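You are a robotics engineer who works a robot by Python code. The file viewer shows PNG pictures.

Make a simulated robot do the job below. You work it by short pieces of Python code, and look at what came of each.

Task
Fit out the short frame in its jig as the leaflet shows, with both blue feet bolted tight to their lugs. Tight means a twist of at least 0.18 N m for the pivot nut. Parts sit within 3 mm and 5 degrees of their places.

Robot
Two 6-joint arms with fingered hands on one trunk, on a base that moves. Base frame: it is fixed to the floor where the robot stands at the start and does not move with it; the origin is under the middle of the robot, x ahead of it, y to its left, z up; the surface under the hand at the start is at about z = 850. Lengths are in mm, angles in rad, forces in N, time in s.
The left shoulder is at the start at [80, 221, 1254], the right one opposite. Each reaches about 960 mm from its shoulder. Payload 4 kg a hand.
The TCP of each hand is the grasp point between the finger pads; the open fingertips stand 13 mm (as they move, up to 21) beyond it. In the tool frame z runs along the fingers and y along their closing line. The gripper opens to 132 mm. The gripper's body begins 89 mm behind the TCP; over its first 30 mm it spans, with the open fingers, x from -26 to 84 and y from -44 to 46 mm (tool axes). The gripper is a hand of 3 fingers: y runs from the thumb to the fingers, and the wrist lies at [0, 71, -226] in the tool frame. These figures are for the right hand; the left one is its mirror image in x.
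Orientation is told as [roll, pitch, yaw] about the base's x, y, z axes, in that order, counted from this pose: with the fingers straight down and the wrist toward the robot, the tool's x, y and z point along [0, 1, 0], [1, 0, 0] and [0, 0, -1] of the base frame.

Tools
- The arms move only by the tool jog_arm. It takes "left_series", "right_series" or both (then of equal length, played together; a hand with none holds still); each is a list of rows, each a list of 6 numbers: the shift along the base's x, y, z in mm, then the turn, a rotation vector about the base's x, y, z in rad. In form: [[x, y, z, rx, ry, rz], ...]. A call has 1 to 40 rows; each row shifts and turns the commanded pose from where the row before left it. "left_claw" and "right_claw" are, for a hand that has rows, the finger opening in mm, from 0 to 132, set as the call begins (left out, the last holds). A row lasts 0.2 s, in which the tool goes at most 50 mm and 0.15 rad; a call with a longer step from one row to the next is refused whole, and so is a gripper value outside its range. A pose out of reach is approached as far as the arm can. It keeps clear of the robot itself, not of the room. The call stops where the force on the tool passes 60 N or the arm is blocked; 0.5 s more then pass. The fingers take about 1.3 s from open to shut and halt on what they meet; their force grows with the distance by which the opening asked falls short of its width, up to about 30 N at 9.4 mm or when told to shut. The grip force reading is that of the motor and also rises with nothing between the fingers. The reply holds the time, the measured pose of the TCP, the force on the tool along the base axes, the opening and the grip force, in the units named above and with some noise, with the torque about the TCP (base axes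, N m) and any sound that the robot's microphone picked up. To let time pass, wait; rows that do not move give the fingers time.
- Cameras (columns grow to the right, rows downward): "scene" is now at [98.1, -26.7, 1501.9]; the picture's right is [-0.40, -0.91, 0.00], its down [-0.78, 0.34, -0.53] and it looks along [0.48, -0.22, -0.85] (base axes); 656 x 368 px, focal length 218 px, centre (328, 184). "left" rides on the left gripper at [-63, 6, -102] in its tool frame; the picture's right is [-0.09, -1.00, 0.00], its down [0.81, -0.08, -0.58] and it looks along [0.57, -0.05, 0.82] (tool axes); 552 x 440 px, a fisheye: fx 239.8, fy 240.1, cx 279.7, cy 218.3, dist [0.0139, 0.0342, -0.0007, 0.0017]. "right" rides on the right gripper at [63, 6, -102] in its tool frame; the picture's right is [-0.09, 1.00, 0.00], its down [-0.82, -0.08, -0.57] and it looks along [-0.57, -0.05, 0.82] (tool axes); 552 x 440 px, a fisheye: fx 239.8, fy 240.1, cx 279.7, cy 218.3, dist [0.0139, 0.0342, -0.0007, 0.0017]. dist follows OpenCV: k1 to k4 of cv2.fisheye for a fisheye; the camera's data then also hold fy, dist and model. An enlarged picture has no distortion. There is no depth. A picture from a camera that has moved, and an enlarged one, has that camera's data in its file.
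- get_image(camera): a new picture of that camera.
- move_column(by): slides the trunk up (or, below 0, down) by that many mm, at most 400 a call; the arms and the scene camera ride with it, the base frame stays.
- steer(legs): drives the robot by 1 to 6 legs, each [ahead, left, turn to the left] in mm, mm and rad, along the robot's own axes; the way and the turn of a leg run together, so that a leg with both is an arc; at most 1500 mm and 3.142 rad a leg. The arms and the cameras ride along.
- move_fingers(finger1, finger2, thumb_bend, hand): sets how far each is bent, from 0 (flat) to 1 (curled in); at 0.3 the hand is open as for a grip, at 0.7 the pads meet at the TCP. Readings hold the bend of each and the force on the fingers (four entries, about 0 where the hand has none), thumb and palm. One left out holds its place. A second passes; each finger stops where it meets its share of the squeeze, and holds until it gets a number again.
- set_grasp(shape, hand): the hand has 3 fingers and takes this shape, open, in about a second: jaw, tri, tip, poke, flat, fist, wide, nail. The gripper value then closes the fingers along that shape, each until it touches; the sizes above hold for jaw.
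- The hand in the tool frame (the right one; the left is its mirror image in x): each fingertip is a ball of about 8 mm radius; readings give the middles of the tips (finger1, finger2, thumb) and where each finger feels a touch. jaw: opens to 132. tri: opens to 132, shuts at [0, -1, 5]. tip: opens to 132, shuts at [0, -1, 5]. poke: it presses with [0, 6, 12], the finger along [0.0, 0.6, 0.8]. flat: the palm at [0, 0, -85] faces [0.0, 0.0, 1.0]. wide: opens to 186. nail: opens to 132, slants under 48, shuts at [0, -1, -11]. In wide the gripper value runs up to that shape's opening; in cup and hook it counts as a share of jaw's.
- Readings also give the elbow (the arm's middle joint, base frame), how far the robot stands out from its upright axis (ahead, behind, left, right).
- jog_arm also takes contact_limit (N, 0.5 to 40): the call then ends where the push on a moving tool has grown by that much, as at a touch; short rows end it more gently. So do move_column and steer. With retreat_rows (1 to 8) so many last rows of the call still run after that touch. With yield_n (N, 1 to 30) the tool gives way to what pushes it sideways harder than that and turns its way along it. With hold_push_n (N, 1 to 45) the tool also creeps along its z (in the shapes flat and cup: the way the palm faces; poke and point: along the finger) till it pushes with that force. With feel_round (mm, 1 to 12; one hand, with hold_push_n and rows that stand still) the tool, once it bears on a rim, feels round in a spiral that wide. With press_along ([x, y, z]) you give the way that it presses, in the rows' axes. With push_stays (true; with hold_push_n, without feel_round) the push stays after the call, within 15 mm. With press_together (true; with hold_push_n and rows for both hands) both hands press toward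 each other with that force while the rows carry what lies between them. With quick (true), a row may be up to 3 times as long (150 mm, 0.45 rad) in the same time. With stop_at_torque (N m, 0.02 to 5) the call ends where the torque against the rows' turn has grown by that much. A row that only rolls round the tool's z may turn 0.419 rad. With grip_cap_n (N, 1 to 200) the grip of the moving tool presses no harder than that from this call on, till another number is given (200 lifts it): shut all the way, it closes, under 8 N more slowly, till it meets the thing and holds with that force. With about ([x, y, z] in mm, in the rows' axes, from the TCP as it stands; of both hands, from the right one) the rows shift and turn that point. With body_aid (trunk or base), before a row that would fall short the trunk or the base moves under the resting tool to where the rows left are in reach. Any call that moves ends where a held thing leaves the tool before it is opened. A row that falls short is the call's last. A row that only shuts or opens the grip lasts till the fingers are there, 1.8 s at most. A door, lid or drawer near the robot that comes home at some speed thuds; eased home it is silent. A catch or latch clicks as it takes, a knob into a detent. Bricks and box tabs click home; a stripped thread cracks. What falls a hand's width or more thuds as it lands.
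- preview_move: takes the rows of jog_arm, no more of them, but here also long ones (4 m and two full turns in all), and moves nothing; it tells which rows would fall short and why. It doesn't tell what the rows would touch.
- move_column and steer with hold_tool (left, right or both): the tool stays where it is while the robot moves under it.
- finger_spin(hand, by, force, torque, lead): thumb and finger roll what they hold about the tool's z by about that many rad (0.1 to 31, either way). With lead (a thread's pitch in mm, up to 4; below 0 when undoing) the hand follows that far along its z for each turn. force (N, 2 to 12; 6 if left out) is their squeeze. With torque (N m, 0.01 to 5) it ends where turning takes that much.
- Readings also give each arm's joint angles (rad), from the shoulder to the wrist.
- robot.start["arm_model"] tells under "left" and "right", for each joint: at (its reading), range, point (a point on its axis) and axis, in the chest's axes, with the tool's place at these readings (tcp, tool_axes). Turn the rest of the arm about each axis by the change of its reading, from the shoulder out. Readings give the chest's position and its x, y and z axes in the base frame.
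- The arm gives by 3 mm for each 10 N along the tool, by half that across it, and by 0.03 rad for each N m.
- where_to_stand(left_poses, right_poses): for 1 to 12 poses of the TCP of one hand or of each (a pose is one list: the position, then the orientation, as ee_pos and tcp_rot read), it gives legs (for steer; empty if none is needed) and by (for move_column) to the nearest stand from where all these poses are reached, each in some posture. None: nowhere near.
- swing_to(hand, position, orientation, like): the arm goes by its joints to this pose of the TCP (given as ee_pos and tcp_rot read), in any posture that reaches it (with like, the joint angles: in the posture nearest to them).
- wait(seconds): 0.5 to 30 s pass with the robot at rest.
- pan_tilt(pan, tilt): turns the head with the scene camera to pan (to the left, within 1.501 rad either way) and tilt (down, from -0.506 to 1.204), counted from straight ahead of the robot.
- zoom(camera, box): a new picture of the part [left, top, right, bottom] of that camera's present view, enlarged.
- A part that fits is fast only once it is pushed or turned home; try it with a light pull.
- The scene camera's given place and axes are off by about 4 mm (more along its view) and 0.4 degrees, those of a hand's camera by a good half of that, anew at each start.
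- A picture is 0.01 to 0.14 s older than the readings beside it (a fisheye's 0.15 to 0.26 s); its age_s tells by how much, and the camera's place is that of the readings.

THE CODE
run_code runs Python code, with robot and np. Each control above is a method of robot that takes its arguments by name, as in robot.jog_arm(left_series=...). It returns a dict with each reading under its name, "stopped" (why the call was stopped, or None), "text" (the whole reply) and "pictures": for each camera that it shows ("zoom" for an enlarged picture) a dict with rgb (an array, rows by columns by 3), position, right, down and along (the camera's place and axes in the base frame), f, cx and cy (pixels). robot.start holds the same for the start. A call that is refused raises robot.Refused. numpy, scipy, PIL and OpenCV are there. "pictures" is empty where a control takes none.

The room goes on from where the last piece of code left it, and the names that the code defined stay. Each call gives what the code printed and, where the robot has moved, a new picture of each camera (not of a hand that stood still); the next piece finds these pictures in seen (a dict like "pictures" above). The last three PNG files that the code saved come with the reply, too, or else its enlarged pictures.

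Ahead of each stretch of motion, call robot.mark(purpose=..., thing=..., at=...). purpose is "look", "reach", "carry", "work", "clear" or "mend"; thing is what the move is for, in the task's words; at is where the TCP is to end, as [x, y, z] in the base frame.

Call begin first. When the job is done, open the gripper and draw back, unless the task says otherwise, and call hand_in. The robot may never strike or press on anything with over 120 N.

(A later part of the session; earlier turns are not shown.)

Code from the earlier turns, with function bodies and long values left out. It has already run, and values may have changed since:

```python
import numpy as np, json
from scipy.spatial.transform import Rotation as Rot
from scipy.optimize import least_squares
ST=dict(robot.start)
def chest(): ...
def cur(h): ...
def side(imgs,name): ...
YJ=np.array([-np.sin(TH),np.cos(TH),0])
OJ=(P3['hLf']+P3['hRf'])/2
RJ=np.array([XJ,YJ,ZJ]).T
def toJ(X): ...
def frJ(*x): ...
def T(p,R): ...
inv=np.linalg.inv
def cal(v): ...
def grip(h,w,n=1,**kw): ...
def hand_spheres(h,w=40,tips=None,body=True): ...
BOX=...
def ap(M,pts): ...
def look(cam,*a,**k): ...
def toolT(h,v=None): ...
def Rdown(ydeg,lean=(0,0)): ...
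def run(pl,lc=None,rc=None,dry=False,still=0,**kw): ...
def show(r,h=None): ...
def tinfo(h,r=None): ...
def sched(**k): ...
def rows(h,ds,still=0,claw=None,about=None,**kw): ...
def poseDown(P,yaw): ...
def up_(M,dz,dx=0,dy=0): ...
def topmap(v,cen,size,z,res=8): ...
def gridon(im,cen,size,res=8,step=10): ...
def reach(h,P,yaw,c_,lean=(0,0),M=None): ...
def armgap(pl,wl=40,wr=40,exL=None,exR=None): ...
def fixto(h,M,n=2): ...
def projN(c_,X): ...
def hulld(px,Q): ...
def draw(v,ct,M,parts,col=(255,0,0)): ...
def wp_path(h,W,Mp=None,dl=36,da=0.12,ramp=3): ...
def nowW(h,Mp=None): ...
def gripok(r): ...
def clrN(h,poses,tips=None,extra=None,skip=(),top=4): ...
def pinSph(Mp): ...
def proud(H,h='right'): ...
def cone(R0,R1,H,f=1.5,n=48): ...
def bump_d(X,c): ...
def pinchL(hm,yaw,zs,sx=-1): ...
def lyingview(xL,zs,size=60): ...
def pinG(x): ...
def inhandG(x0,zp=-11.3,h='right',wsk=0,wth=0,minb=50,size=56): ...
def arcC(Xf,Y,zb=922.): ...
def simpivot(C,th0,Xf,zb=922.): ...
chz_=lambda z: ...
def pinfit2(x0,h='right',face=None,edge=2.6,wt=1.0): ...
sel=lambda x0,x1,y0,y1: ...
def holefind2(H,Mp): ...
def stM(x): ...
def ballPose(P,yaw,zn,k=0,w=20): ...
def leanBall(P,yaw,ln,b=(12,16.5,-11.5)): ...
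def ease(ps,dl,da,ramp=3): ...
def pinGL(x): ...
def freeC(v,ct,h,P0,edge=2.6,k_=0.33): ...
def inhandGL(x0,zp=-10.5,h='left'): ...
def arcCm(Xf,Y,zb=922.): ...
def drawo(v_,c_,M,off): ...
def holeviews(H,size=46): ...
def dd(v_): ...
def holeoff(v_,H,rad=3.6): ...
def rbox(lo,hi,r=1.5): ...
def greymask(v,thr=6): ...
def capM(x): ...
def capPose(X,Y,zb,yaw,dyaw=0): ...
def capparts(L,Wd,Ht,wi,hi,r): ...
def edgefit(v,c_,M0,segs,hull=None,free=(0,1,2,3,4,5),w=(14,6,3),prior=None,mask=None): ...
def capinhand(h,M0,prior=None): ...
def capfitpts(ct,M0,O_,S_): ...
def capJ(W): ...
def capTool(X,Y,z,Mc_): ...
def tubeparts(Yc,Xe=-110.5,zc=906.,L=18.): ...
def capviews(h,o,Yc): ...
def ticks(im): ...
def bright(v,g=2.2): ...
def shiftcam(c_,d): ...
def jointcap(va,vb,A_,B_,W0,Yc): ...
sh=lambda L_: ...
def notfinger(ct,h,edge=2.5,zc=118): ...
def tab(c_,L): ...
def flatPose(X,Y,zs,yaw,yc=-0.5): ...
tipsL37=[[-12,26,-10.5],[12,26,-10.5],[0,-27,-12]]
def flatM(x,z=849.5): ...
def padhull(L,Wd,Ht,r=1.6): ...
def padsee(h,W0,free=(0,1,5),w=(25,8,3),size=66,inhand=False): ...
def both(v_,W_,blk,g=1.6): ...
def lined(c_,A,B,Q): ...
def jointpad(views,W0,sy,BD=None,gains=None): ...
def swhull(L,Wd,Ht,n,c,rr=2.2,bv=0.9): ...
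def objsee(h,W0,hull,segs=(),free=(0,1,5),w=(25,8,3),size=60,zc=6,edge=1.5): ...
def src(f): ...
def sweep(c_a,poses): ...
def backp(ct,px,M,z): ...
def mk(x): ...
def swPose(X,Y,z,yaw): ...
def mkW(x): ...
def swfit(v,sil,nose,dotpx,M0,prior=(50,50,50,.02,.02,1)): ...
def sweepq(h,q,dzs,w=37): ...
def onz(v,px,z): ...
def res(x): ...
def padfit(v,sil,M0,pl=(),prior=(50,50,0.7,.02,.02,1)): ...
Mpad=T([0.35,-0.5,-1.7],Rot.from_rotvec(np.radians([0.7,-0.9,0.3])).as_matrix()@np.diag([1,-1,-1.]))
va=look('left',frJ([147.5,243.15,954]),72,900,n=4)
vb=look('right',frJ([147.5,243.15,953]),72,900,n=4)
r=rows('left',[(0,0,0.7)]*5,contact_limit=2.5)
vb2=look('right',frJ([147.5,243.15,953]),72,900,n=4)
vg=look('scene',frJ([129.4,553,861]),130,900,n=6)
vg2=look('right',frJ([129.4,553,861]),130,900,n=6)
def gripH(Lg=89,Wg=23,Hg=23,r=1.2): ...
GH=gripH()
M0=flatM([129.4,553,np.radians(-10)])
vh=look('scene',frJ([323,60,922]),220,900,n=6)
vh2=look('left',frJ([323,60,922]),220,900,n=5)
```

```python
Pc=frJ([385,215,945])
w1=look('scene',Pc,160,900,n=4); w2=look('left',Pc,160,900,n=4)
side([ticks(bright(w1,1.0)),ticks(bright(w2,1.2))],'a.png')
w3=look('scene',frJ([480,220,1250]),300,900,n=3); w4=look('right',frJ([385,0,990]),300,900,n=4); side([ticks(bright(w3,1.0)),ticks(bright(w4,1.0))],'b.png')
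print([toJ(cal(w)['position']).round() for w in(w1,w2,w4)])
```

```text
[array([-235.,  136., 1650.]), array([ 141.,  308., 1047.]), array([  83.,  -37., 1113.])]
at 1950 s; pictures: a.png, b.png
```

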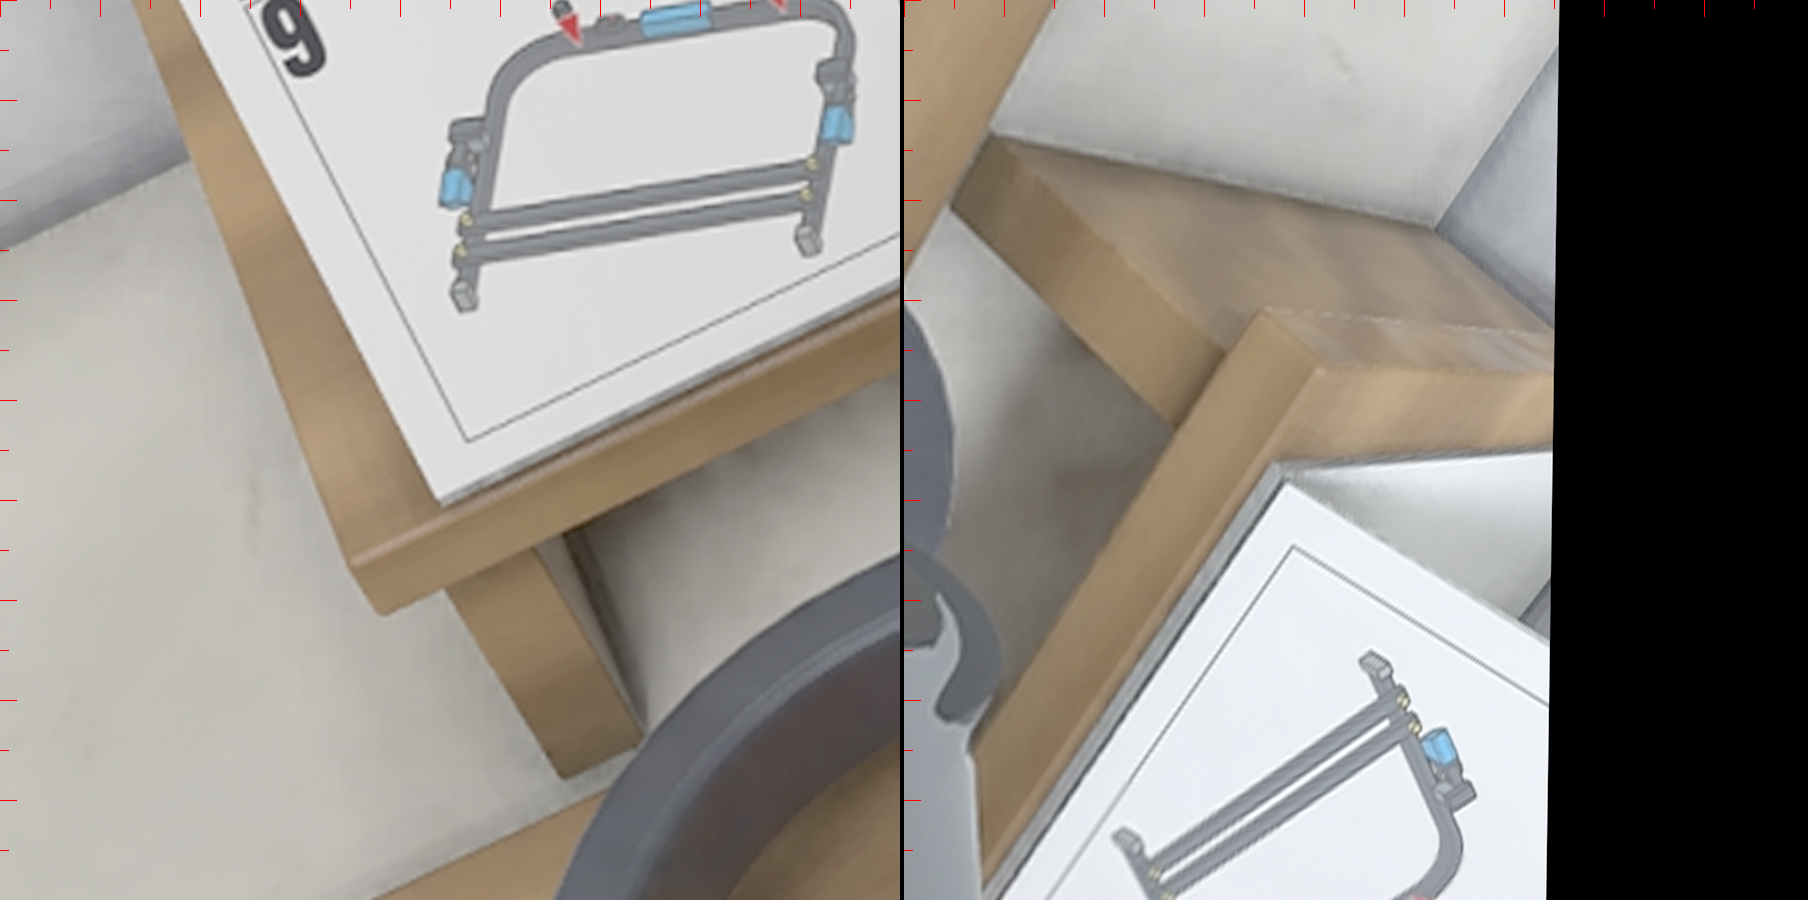

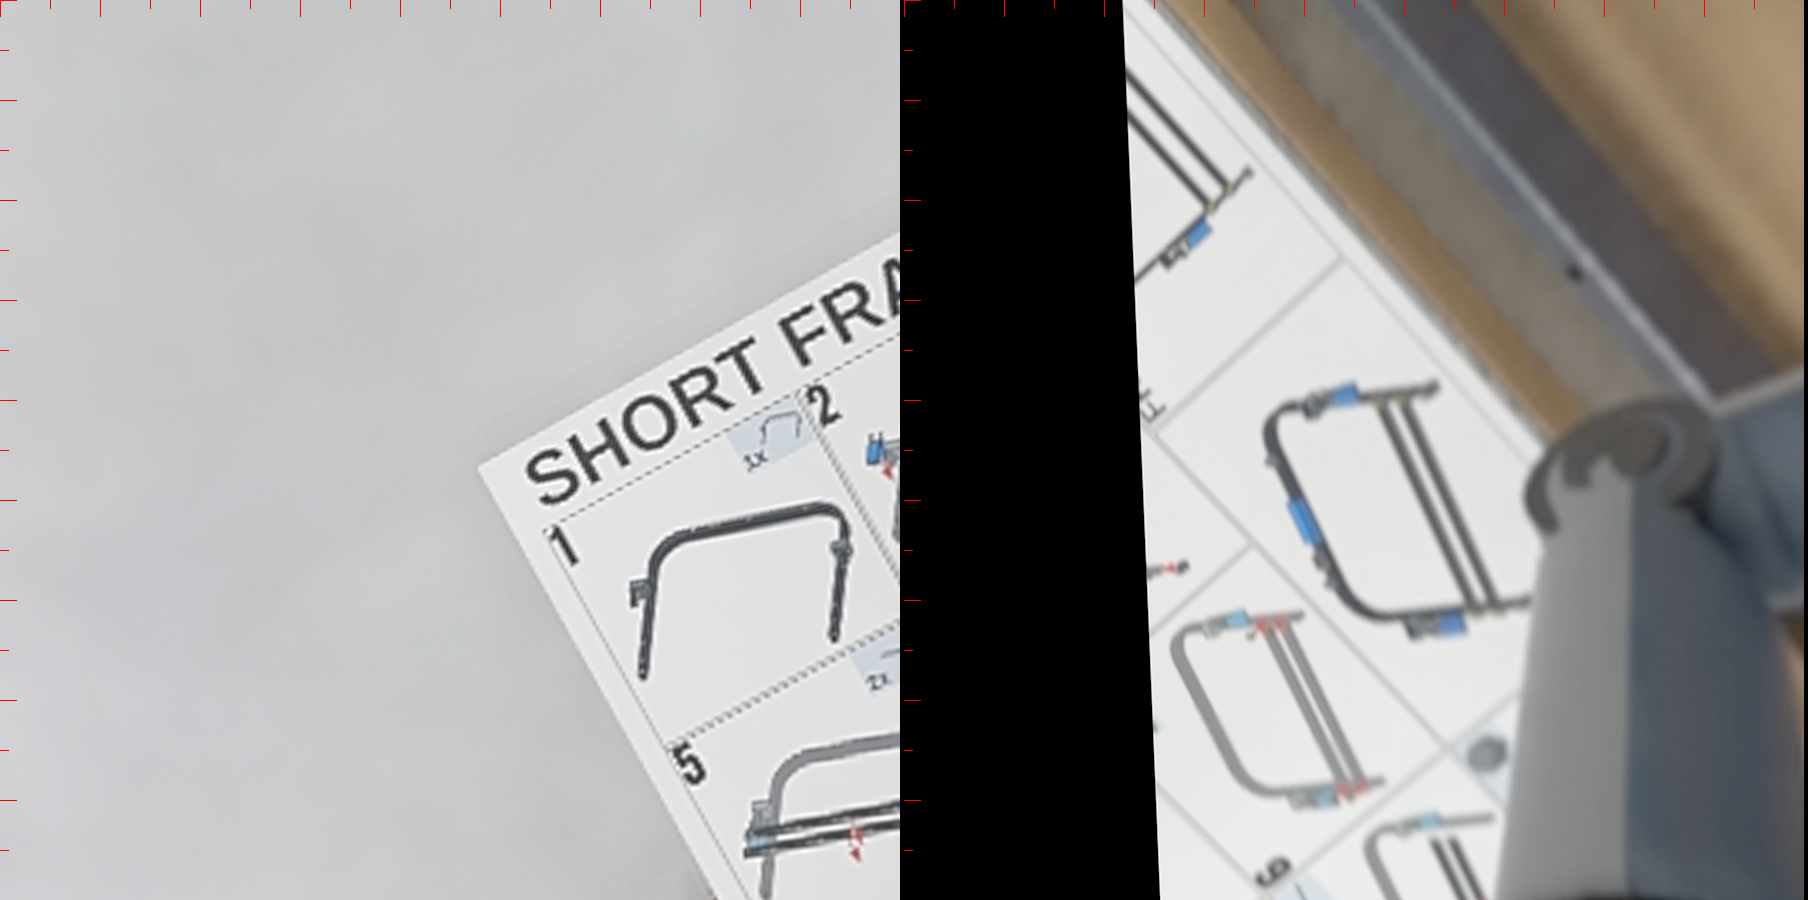

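```python
def ray(v,px):
    c_=cal(v); d=c_['along']+c_['right']*(px[0]-c_['cx'])/c_['f']+c_['down']*(px[1]-c_['cy'])/c_['f']; return np.array(c_['position']),d/np.linalg.norm(d)
def tri2(*vp):
    A=np.zeros((3,3)); b=np.zeros(3); rs=[ray(v,p) for v,p in vp]
    for o,d in rs: P=np.eye(3)-np.outer(d,d); A+=P; b+=P@o
    X=np.linalg.solve(A,b); return toJ(X).round(1),round(float(max(np.linalg.norm(np.cross(X-o,d)) for o,d in rs)),1)
for n,a,b in(('shelf top',(352,566),(1320,366)),('shelf bottom',(383,615),(1267,309)),('leaflet corner',(440,496),(1286,483)),('frame corner',(468,441),(1293,546)),('leg foot',(565,779),(995,133)),('grip in pic 9',(456,188),(1438,745))):
    print(n,tri2((w1,a),(w2,(b[0]-904,b[1]))))
o,d=ray(w3,(478,467)); t_=(toJ(o)[1]-212)/-(RJ.T@d)[1]; print('top corner if Y=212',toJ(o+d*t_))
```

```text
shelf top (array([364.3, 229.4, 938.6]), 0.4)
shelf bottom (array([364.3, 229.8, 923.8]), 1.3)
leaflet corner (array([364.4, 209.8, 945.4]), 0.5)
frame corner (array([367.3, 201. , 951.8]), 0.4)
leg foot (array([369.9, 217.8, 850.2]), 1.0)
grip in pic 9 (array([388.5, 183.2, 987.8]), 0.3)
top corner if Y=212 [ 536.35  212.   1191.64]
at 1950 s; pictures: none, as the robot has not moved
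```

```python
BOX['leaflet']=([364,-230,850],[576,230,960])
for i,z in enumerate(range(960,1200,30)): BOX['leaf%d'%i]=([364.4+0.6*(z-945),-213,z],[576,213,z+30])
LEAF=tuple(['leaflet']+['leaf%d'%i for i in range(8)])
def leafgap(S,M):
    X=(ap(M,S[:,:3])-OJ)@RJ; P=X[:,[0,2]]; d=[]
    for a,b in(((364.3,923.8),(364.3,945.4)),((364.3,945.4),(530,1200))):
        a=np.array(a); u=np.array(b)-a; t=np.clip((P-a)@u/(u@u),0,1); v=P-(a+t[:,None]*u); sg=np.where((t>0)&(t<1),np.sign(v@np.array([-u[1],u[0]])),1); d.append(np.linalg.norm(v,axis=1)*sg)
    d=np.min(d,0)-S[:,3]; return round(float(d.min()),1),int(d.argmin())
for nm,w,zb in(('switch',16,928.5),('grip',19.5,922),('grip',19.5,925)):
    for ln in(0,5,10):
        Rm=Rot.from_rotvec(-YJ*np.radians(ln)).as_matrix()@Rdown(180); M=T(frJ([322.8,0,zb])-Rm@[0,0,4.5],Rm); print(nm,zb,ln,leafgap(hand_spheres('left',w),M),leafgap(hand_spheres('left',w+7),M))
ch=chest()
for yw in(260,):
    for z in(872,905,950): print(z,reach('left',(129,553,z),yw,ch))
print(reach('left',(323,0,930),180,ch),reach('left',(323,0,975),180,ch))
for P,yw in(((260,-200,990),150),((270,-190,985),155),((280,-200,985),155),((240,-180,990),150)): print(P,yw,reach('right',P,yw,ch))
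```

```text
switch 928.5 0 (4.5, 34) (2.0, 33)
switch 928.5 5 (7.4, 33) (5.0, 33)
switch 928.5 10 (10.3, 33) (7.9, 32)
grip 922 0 (0.0, 34) (-2.2, 34)
grip 922 5 (3.5, 34) (1.4, 33)
grip 922 10 (6.9, 33) (4.2, 33)
grip 925 0 (1.6, 34) (-0.6, 34)
grip 925 5 (4.9, 33) (2.2, 33)
grip 925 10 (7.7, 33) (5.4, 33)
872 (0.26, [1.01, -0.2, 0.0, 2.06, -0.55, -1.41, -2.26])
905 (0.28, [1.01, -0.18, 0.0, 2.14, -0.54, -1.5, -2.31])
950 (0.32, [1.01, -0.14, 0.0, 2.24, -0.54, -1.62, -2.38])
(0.55, [-0.18, 0.44, 0.0, 1.44, -0.45, -1.34, -2.45]) (0.5, [-0.18, 0.47, 0.0, 1.52, -0.44, -1.44, -2.5])
(260, -200, 990) 150 (0.16, [-0.31, 0.64, 0.0, 1.29, -0.2, -1.25, -2.85])
(270, -190, 985) 155 (0.09, [-0.32, 0.65, 0.0, 1.25, -0.15, -1.22, -2.92])
(280, -200, 985) 155 (0.08, [-0.31, 0.69, 0.0, 1.18, -0.15, -1.19, -2.92])
(240, -180, 990) 150 (0.17, [-0.33, 0.57, 0.0, 1.4, -0.22, -1.31, -2.83])
at 1950 s; pictures: none, as the robot has not moved
```

```python
def leanPose(X,Y,zb,yaw,ln,tipz=4.5,x=0):
    """ball middle at (X,Y,zb); the wrist leans by ln toward the fingers' side"""
    R_=Rdown(yaw); Rm=R_@Rot.from_rotvec([np.radians(ln),0,0]).as_matrix(); return T(frJ([X,Y,zb])-Rm@[x,0,tipz],Rm)
Mgg=leanPose(129.4,553,849.5+17.4,260,12); print(RJ.T@Mgg[:3,:3]@[0,0,-1],reach('left',None,260,ch,M=Mgg))
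Mh=up_(Mgg,62) if False else T(Mgg[:3,3]+[0,0,62],Mgg[:3,:3])
Mp=inv(Mh)@poseDown(toJ(Mh[:3,3]),260); W0=nowW('left',Mp); Ph=toJ(Mh[:3,3])
W1=nowW('left')
p0,R0_=cur('left'); way=wp_path('left',[W1,[W1[0],W1[1],985,181],[140,400,990,218],[*Ph,260]],None,dl=8,da=0.03,ramp=0)
n_=len(way); way=[(p,R_@Rot.from_rotvec([np.radians(12)*np.clip((i/(n_-1)-0.25)/0.75,0,1),0,0]).as_matrix()) for i,(p,R_) in enumerate(way)]
psL=ease(way,34,0.12,3)
psR=wp_path('right',[nowW('right'),[205,-85,1005,156],[295,-190,988,152]],dl=24,da=0.1,ramp=3)
BOX['bluegrip']=([82,532,849],[177,574,876])
pl=sched(left=(psL,0),right=(psR,1)); print(len(psL),len(psR),min(armgap(pl))); clrN('left',psL,tipsL37,skip=('padL','blockL')); clrN('right',psR); run(pl,dry=True)
```

```text
[-0.04 -0.2   0.98] (0.18, [0.87, -0.28, 0.0, 2.07, -0.79, -1.32, -2.07])
17 16 95
 clear left [('earL', (-0.2, 0, 53)), ('lugL', (0.5, 0, 53)), ('footL', (17.8, 0, 5)), ('tubeL', (24.7, 0, 55))]
 clear right [('leaf1', (37.6, 15, 38)), ('leaf0', (42.3, 15, 38)), ('leaf2', (53.0, 15, 38)), ('leaflet', (57.9, 15, 31))]
 left: 16 rows, ik err 0.0000, margins [1.   0.15 0.06 2.1  0.42 0.21], end q [ 0.87 -0.25  0.    2.22 -0.76 -1.46 -2.21], elbow zmin 1038
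 right: 16 rows, ik err 0.0000, margins [1.15 0.72 0.59 2.52 0.4  0.16], end q [-0.33  0.73  0.    1.11 -0.2  -1.17 -2.84], elbow zmin 1059
every row is in reach
at 1950 s; pictures: scene
```

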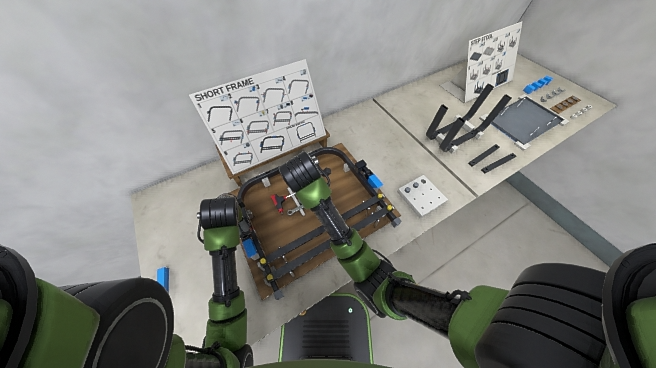

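```python
way=wp_path('left',[W1,[W1[0]+1,W1[1],982,181],[172,400,985,218],[*Ph,260]],None,dl=8,da=0.03,ramp=0)
n_=len(way); way=[(p,R_@Rot.from_rotvec([np.radians(12)*np.clip((i/(n_-1)-0.25)/0.75,0,1),0,0]).as_matrix()) for i,(p,R_) in enumerate(way)]
psL=ease(way,34,0.12,3); pl=sched(left=(psL,0),right=(psR,1)); print([toJ(p).round().tolist() for p,_ in psL[:6]])
if run(pl,dry=True):
    robot.mark(purpose="clear", thing="black pad", at=(cur('left')[0]+[0,0,35]).round(1).tolist())
    r=grip('left',33,1)
    robot.mark(purpose="reach", thing="blue grip", at=Mgg[:3,3].round(1).tolist())
    r=run(pl); tinfo('right',r)
    r=show(robot.set_grasp(shape='jaw',hand='left'),'left'); print(r['left_fingertips'])
    vg=look('left',frJ([129.4,553,861]),120,900,n=5); side([ticks(bright(vg,1.0)),draw(vg,cal(vg),M0,[GH])],'a.png')
```

```text
[[147.0, 243.0, 948.0], [147.0, 243.0, 956.0], [148.0, 243.0, 973.0], [151.0, 251.0, 983.0], [157.0, 279.0, 984.0], [162.0, 309.0, 985.0]]
 left: 16 rows, ik err 0.0000, margins [1.   0.17 0.13 2.1  0.43 0.21], end q [ 0.87 -0.25  0.    2.22 -0.76 -1.46 -2.21], elbow zmin 1038
 right: 16 rows, ik err 0.0000, margins [1.15 0.72 0.59 2.52 0.4  0.16], end q [-0.33  0.73  0.    1.11 -0.2  -1.17 -2.84], elbow zmin 1059
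every row is in reach
t=1951.2 stop=None
 left J[148.4, 244.7, 948.2] F(J)[0.2, 0.9, 0.1] T(J)[-0.04, -0.01, 0.02] w 32.3 gf 0.1 q [0.12, -0.3, 2.37, -0.25, -1.42, -2.78]
  >> stops so far: 1
  tips [[-11.3, 24.0, -10.4], [11.8, 23.7, -10.1], [0.0, -24.9, -11.8]] forces [0.0, 0.1, 0.1, 0.1, 0.1, 0.0]
 left: 16 rows, ik err 0.0000, margins [1.   0.17 0.13 2.1  0.43 0.21], end q [ 0.87 -0.24  0.    2.22 -0.76 -1.46 -2.21], elbow zmin 1038
 right: 16 rows, ik err 0.0000, margins [1.15 0.72 0.59 2.52 0.4  0.16], end q [-0.33  0.73  0.    1.11 -0.2  -1.17 -2.84], elbow zmin 1059
t=1954.9 stop=None
 left J[129.7, 551.3, 933.1] F(J)[-0.4, 0.0, 0.1] T(J)[0.06, 0.01, -0.02] w 32.3 gf 0.0 q [0.88, -0.26, 2.23, -0.76, -1.44, -2.21]
 right J[296.4, -190.0, 988.4] F(J)[0.1, -0.2, 0.0] T(J)[-0.01, 0.02, -0.03] w 16.1 gf 12.7 q [-0.34, 0.72, 1.14, -0.2, -1.18, -2.84]
  >> stops so far: 1
  left J [129.7 551.3 933.1]  miss(J) [ 0.4 -0.9 -0.5] rot miss [ 3. -3. -2.]
  right J [ 296.4 -190.   988.4]  miss(J) [ 1.6 -0.1  0.6] rot miss [-6. -2.  3.]
  tipsJ [[276.8, -192.8, 999.3], [287.5, -172.0, 998.2], [310.5, -198.3, 1001.2]] TCP [ 296.5 -189.9  988. ]
   ['right_touch: [[12.4, 11.4, -11.8], [-10.9, 10.4, -11.3], [-0.3, -10.3, -12.1]]'] tips [[11.8, 16.0, -11.3], [-11.6, 16.3, -10.3], [0.9, -16.4, -13.1]] F [5.8, 6.4, 0.1, 0.0, 12.0, 0.0]
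t=1955.8 stop=None
 left J[129.8, 551.2, 933.1] F(J)[0.1, 0.2, 0.0] T(J)[0.02, 0.03, -0.01] w 130.0 gf 0.2 q [0.88, -0.26, 2.23, -0.76, -1.44, -2.21]
  >> stops so far: 1
[[-11.7, 70.0, 6.4], [12.2, 70.1, 6.3], [0.1, -74.2, 5.0]]
at 1956 s; pictures: scene, right, left, a.png
```

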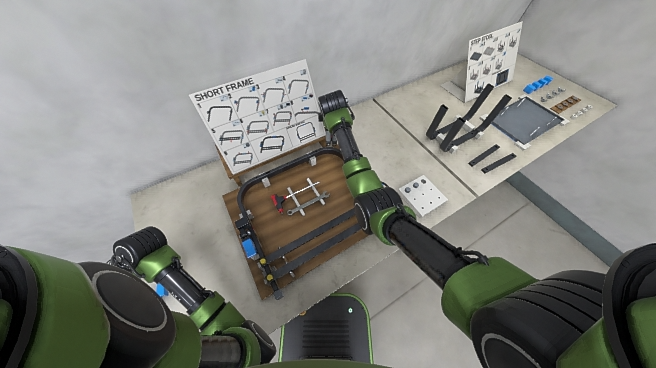

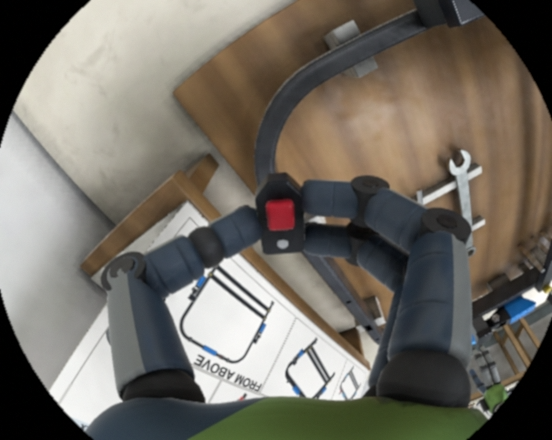

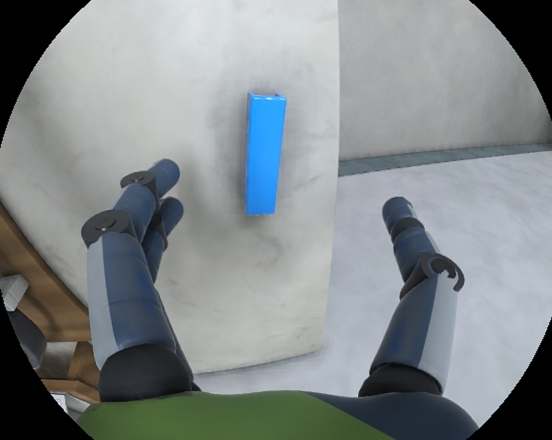

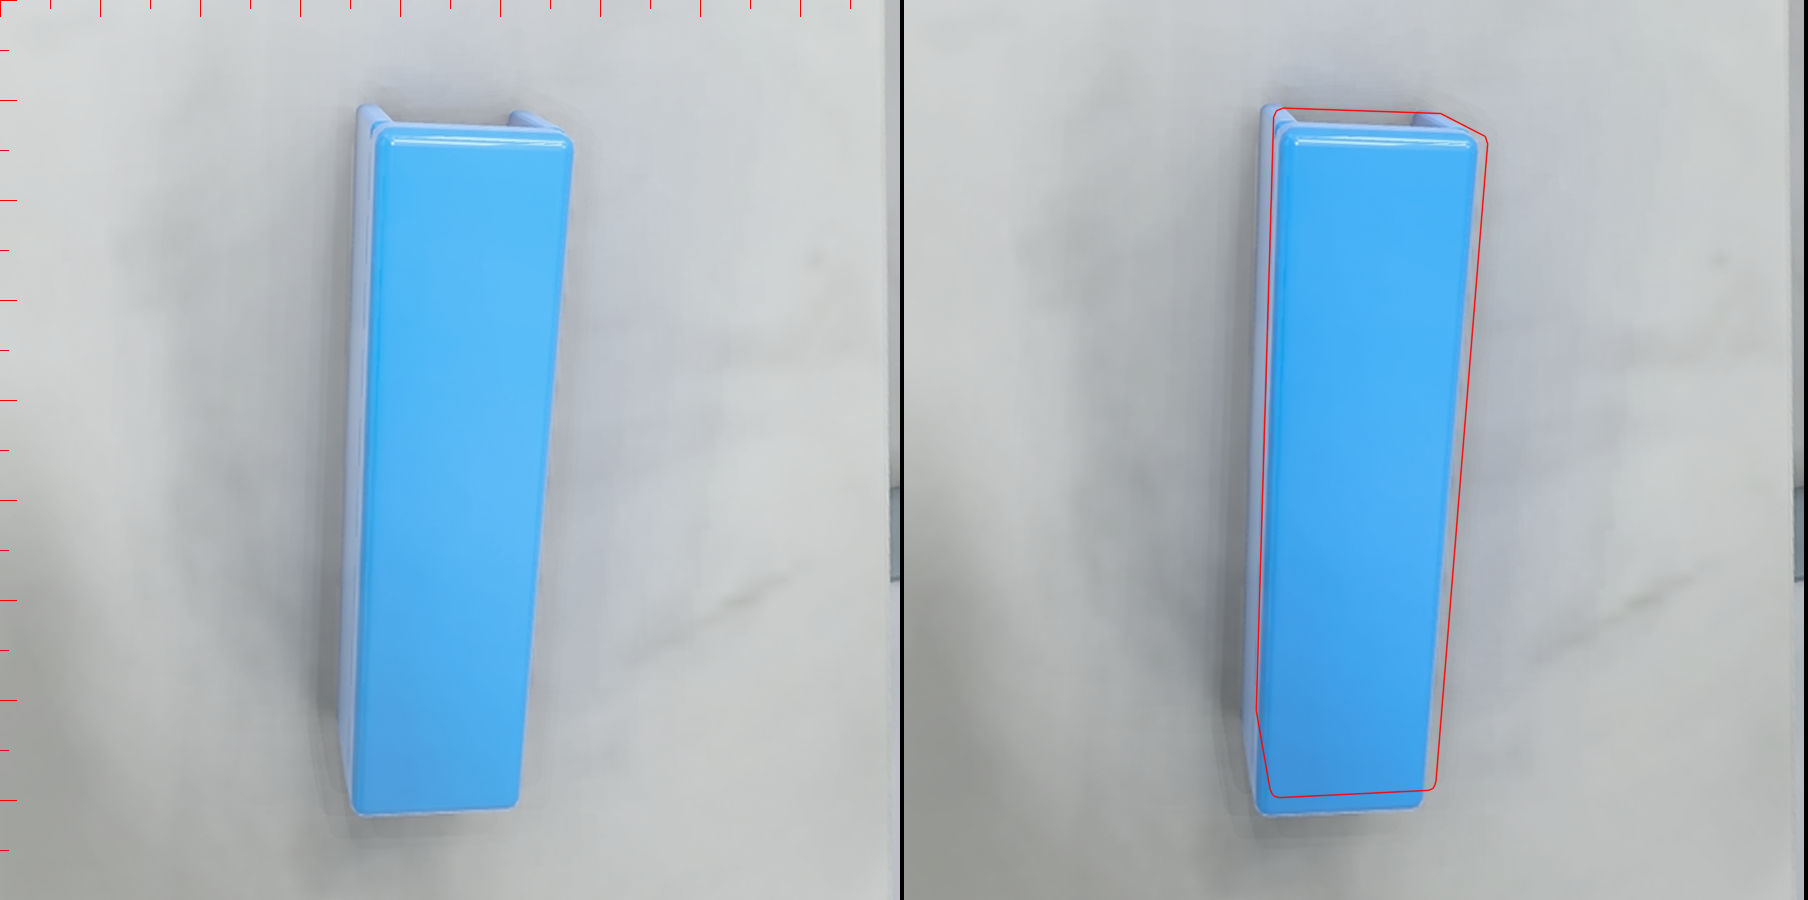

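```python
Sg=np.array([(360,105),(372,104),(525,111),(562,130),(573,148),(556,380),(535,600),(519,795),(510,809),(440,813),(365,816),(352,800),(340,720),(347,420),(355,115)],float)
Sg2=np.array(sh([(1045,474),(1170,436),(1300,396),(1040,485),(1075,580),(1105,665),(1118,680),(1230,645),(1345,610)]),float)
def res(x):
    Hh=gripH(*x[3:6]); M=flatM(x[:3]); c2=shiftcam(cal(vg2),x[6:9]); Lg,Wg,Hg=x[3:6]
    return np.r_[hulld(projN(cal(vg),ap(M,Hh)),Sg),hulld(projN(c2,ap(M,Hh)),Sg2),lined(cal(vg),*ap(M,[[-Lg/2,-Wg/2,Hg-.8],[Lg/2,-Wg/2,Hg-.8]]),[(376,150),(353,790)]),lined(c2,*ap(M,[[-Lg/2,-Wg/2+.3,Hg-.3],[Lg/2,-Wg/2+.3,Hg-.3]]),sh([(1100,620),(1360,537)])),x[6:9]/1.5]
s=least_squares(res,[129,552,np.radians(-10),89,23,25,0,0,0],loss='soft_l1',f_scale=1.5); xg=s.x; print(xg.round(2),np.degrees(xg[2]).round(2),np.sqrt(np.mean(s.fun**2)))
GH=gripH(*xg[3:6]); side([draw(vg,cal(vg),flatM(xg[:3]),[GH]),draw(vg2,shiftcam(cal(vg2),xg[6:9]),flatM(xg[:3]),[GH])],'a.png')
vt=look('right',frJ([323,0,922]),130,900,n=4); side([ticks(bright(vt,1.3))],'b.png')
```

```text
[129.58 551.06  -0.18  90.94  22.98  25.     2.41  -0.68  -2.81] -10.15 2.041004989215954
at 1956 s; pictures: a.png, b.png
```

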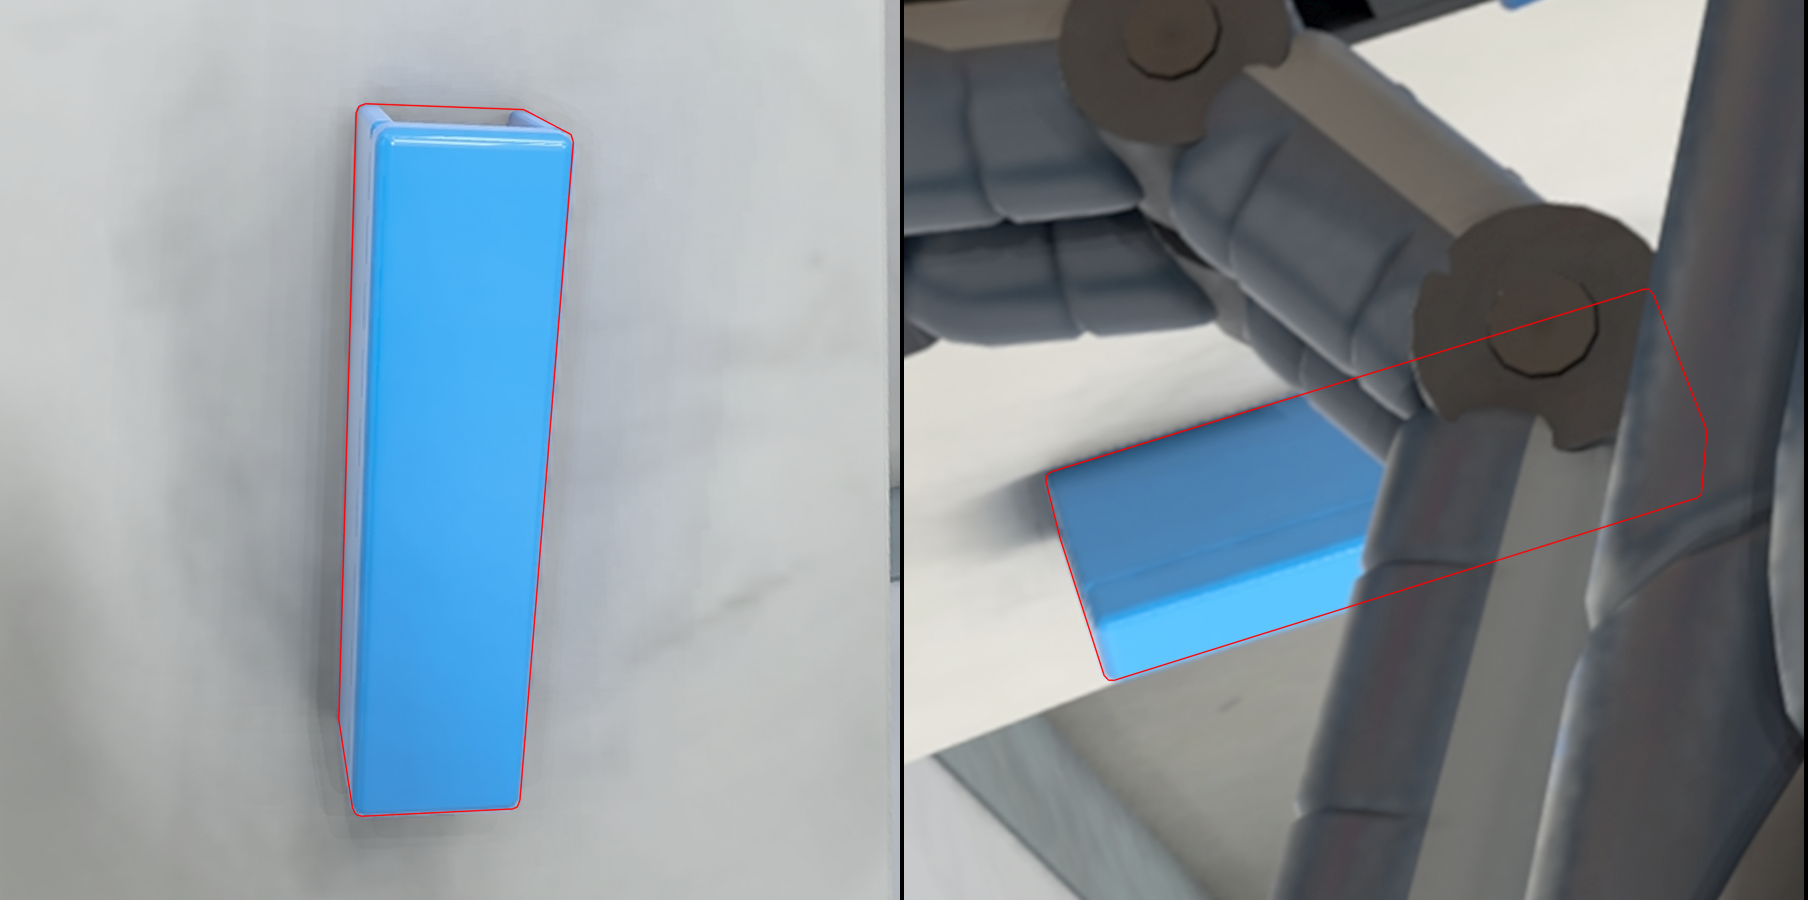

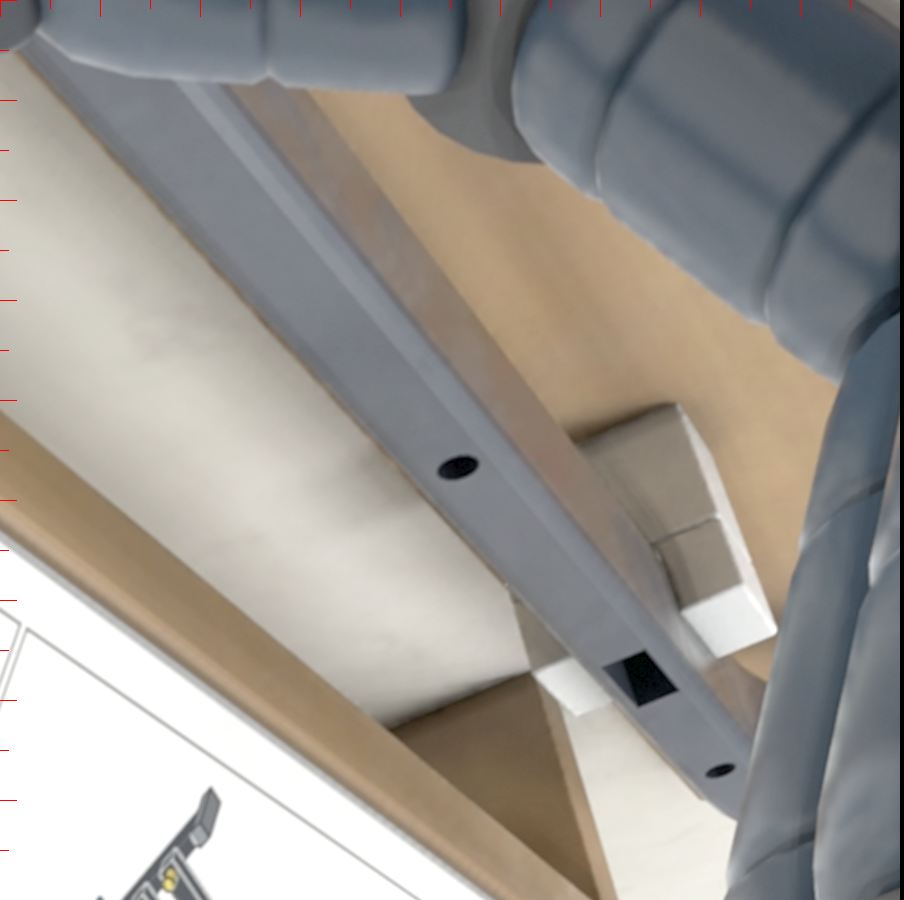

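```python
ywg=270+np.degrees(xg[2]); Mgg=leanPose(xg[0],xg[1],849.5+17.6,ywg,11,tipz=4.5); Mgg[:3,3]+=Mgg[:3,1]*0.4
e,rv=fixto('left',Mgg); d=e; dz=d[2]+9
robot.mark(purpose="reach", thing="blue grip", at=Mgg[:3,3].round(1).tolist())
r=rows('left',[(d[0]*.2,d[1]*.2,dz*.05,*(rv/4)),(d[0]*.3,d[1]*.3,dz*.12,*(rv/4)),(d[0]*.3,d[1]*.3,dz*.18,*(rv/4)),(d[0]*.2,d[1]*.2,dz*.22,*(rv/4)),(0,0,dz*.2),(0,0,dz*.15),(0,0,dz*.08)],still=3,claw=33); tinfo('left',r)
Mt=toolT('left'); vg3=look('left',frJ([xg[0],xg[1],865]),110,900,n=4); Mt=toolT('left',vg3); side([ticks(bright(vg3,1.0)),draw(vg3,cal(vg3),flatM(xg[:3]),[GH])],'a.png')
print('tips in grip frame',ap(inv(flatM(xg[:3]))@Mt,ST['left_fingertips']).round(1))
```

```text
to go [ -0.6  -1.1 -61.6] [-22.   7.   1.]
t=1958.2 stop=None
 left J[129.7, 551.5, 880.8] F(J)[0.6, 1.1, -0.5] T(J)[0.0, -0.01, 0.01] w 32.2 gf 0.1 q [0.89, -0.28, 2.1, -0.75, -1.34, -2.12]
  >> stops so far: 1
  tipsJ [[113.4, 530.9, 870.8], [137.2, 527.3, 870.2], [134.0, 576.5, 881.1]] TCP [129.4 551.  880.2]
   [] tips [[-12.2, 24.0, 5.0], [11.9, 23.5, 5.7], [0.1, -25.6, 4.0]] F [0.0, 0.0, 0.0, 0.0, 0.0, 0.1]
tips in grip frame [[-12.4 -22.7  21.3]
 [ 11.7 -22.1  20.7]
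 [ -0.1  25.8  31.6]]
at 1958 s; pictures: scene, left, a.png
```

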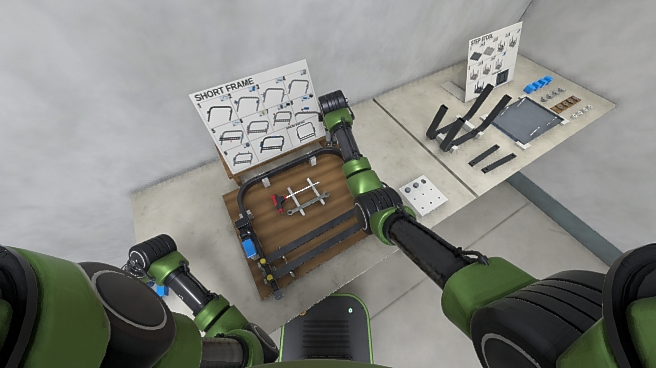

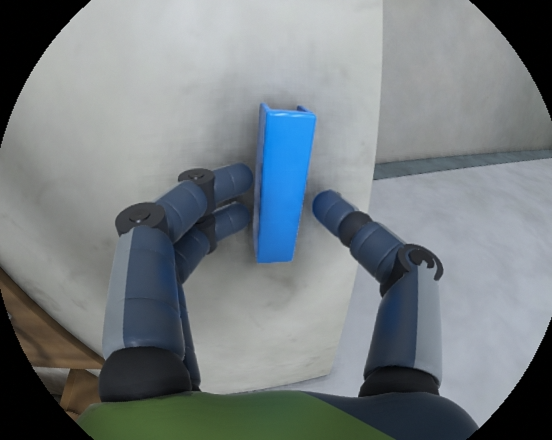

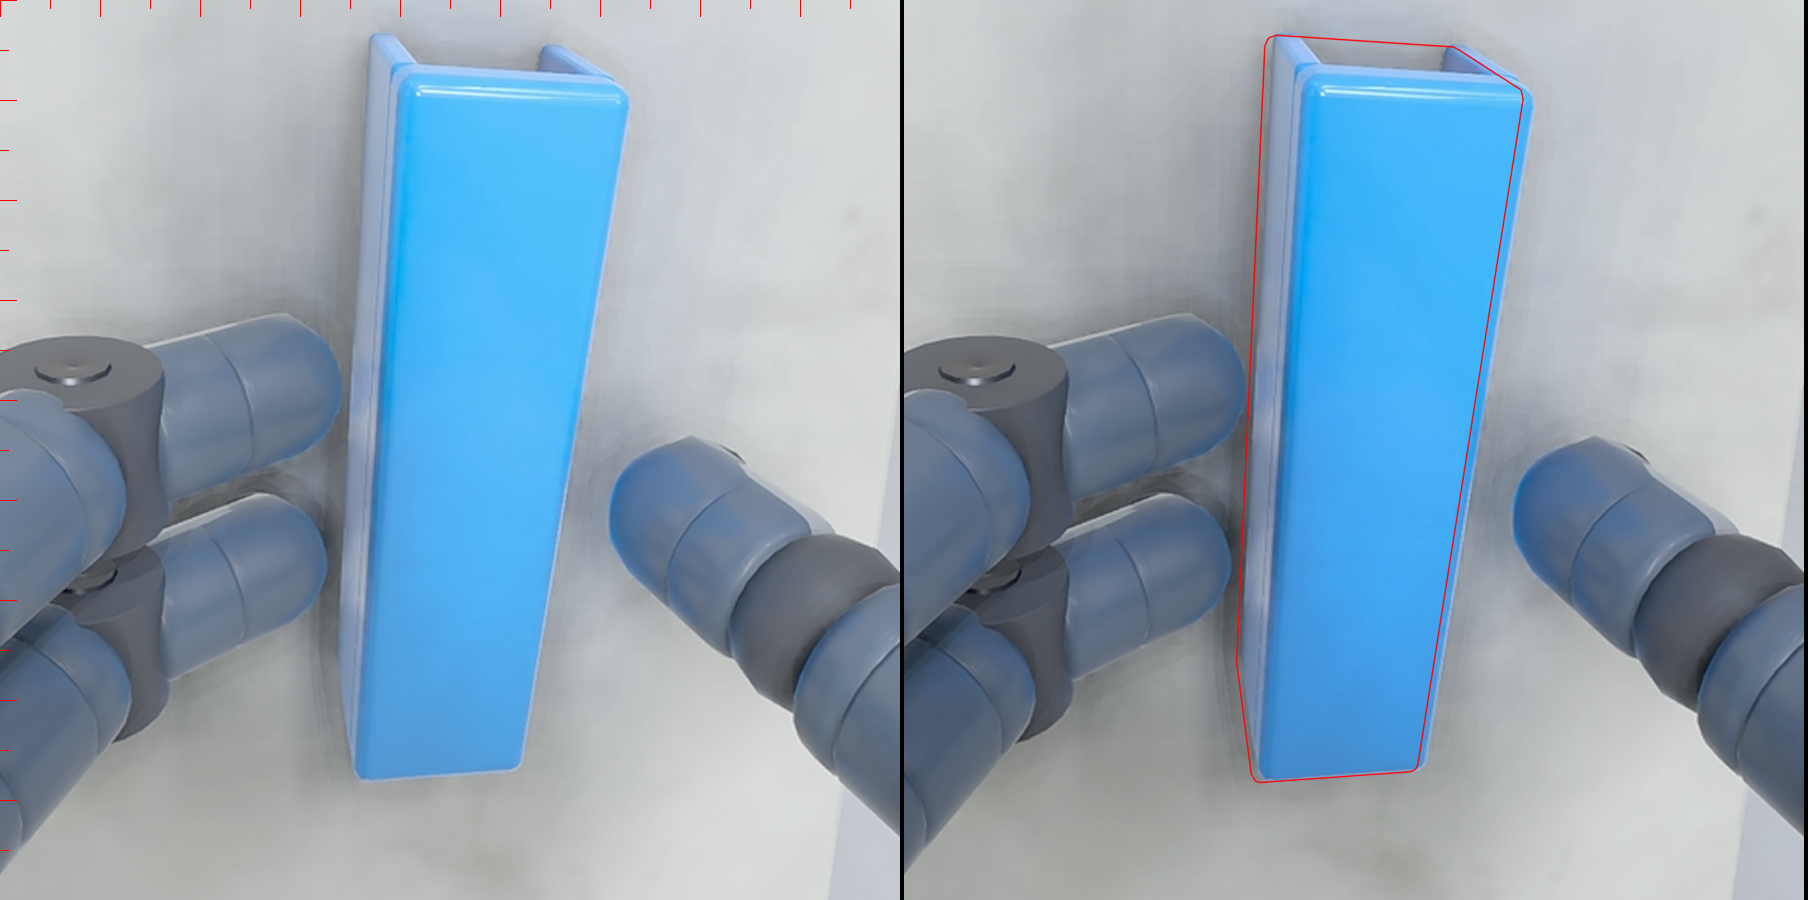

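```python
r=rows('left',[(0,-0.3,-3),(0,-0.2,-3),(0,0,-1.8),(0,0,-1.0)],still=2,contact_limit=2); tinfo('left',r)
r=grip('left',0,1,grip_cap_n=6); r=grip('left',0,2,grip_cap_n=15); tinfo('left',r)
vg4=look('left',frJ([xg[0],xg[1],865]),115,900,n=4); Mt=toolT('left',vg4); side([ticks(bright(vg4,1.0)),draw(vg4,cal(vg4),flatM(xg[:3]),[GH])],'a.png')
print('tips in grip frame',ap(inv(flatM(xg[:3]))@Mt,ST['left_fingertips']).round(1),ap(inv(flatM(xg[:3]))@Mt,ST['left_touch']).round(1))
```

```text
t=1959.6 stop=None
 left J[128.1, 550.7, 871.8] F(J)[0.0, 0.0, -0.6] T(J)[-0.01, -0.03, 0.01] w 32.5 gf 0.0 q [0.89, -0.29, 2.08, -0.76, -1.32, -2.1]
  >> stops so far: 1
  tipsJ [[112.1, 530.6, 862.2], [136.0, 526.9, 861.6], [132.7, 576.2, 872.5]] TCP [128.1 550.7 871.6]
   [] tips [[-12.2, 24.0, 5.0], [11.9, 23.5, 5.7], [0.1, -25.6, 4.0]] F [0.0, 0.0, 0.0, 0.0, 0.0, 0.0]
t=1960.9 stop=None
 left J[128.1, 550.8, 871.9] F(J)[-0.0, 0.1, 0.7] T(J)[0.0, -0.02, -0.01] w 21.0 gf 6.0 q [0.89, -0.29, 2.08, -0.76, -1.32, -2.1]
  >> stops so far: 1
  tips [[-11.5, 18.0, 4.7], [11.9, 18.4, 5.2], [-0.1, -17.2, 4.1]] forces [2.8, 2.4, 0.0, 0.0, 5.2, 0.0]
t=1961.4 stop=None
 left J[128.1, 550.8, 871.9] F(J)[-0.6, 0.4, 0.6] T(J)[-0.02, -0.01, 0.03] w 20.3 gf 14.7 q [0.89, -0.29, 2.08, -0.76, -1.32, -2.1]
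  >> stops so far: 1
  tips [[-11.5, 18.0, 4.7], [12.5, 18.3, 5.6], [0.4, -16.7, 3.4]] forces [6.9, 6.7, 0.0, 0.1, 13.3, 0.0]
  tipsJ [[113.9, 536.3, 863.7], [137.5, 531.9, 862.7], [131.6, 567.5, 871.5]] TCP [128.2 550.8 871.7]
   ['left_touch: [[-11.4, 11.7, 5.5], [11.3, 13.0, 5.4], [-0.4, -11.0, 2.6]]'] tips [[-11.5, 18.0, 4.7], [12.5, 18.3, 5.6], [0.4, -16.7, 3.4]] F [6.9, 6.7, 0.0, 0.1, 13.3, 0.0]
tips in grip frame [[-12.8 -17.3  14.2]
 [ 11.2 -17.4  13.2]
 [ -0.9  16.5  22. ]] [[-12.7 -11.   14.6]
 [ 10.  -12.3  14.4]
 [ -1.7  10.8  21.7]]
at 1961 s; pictures: scene, left, a.png
```

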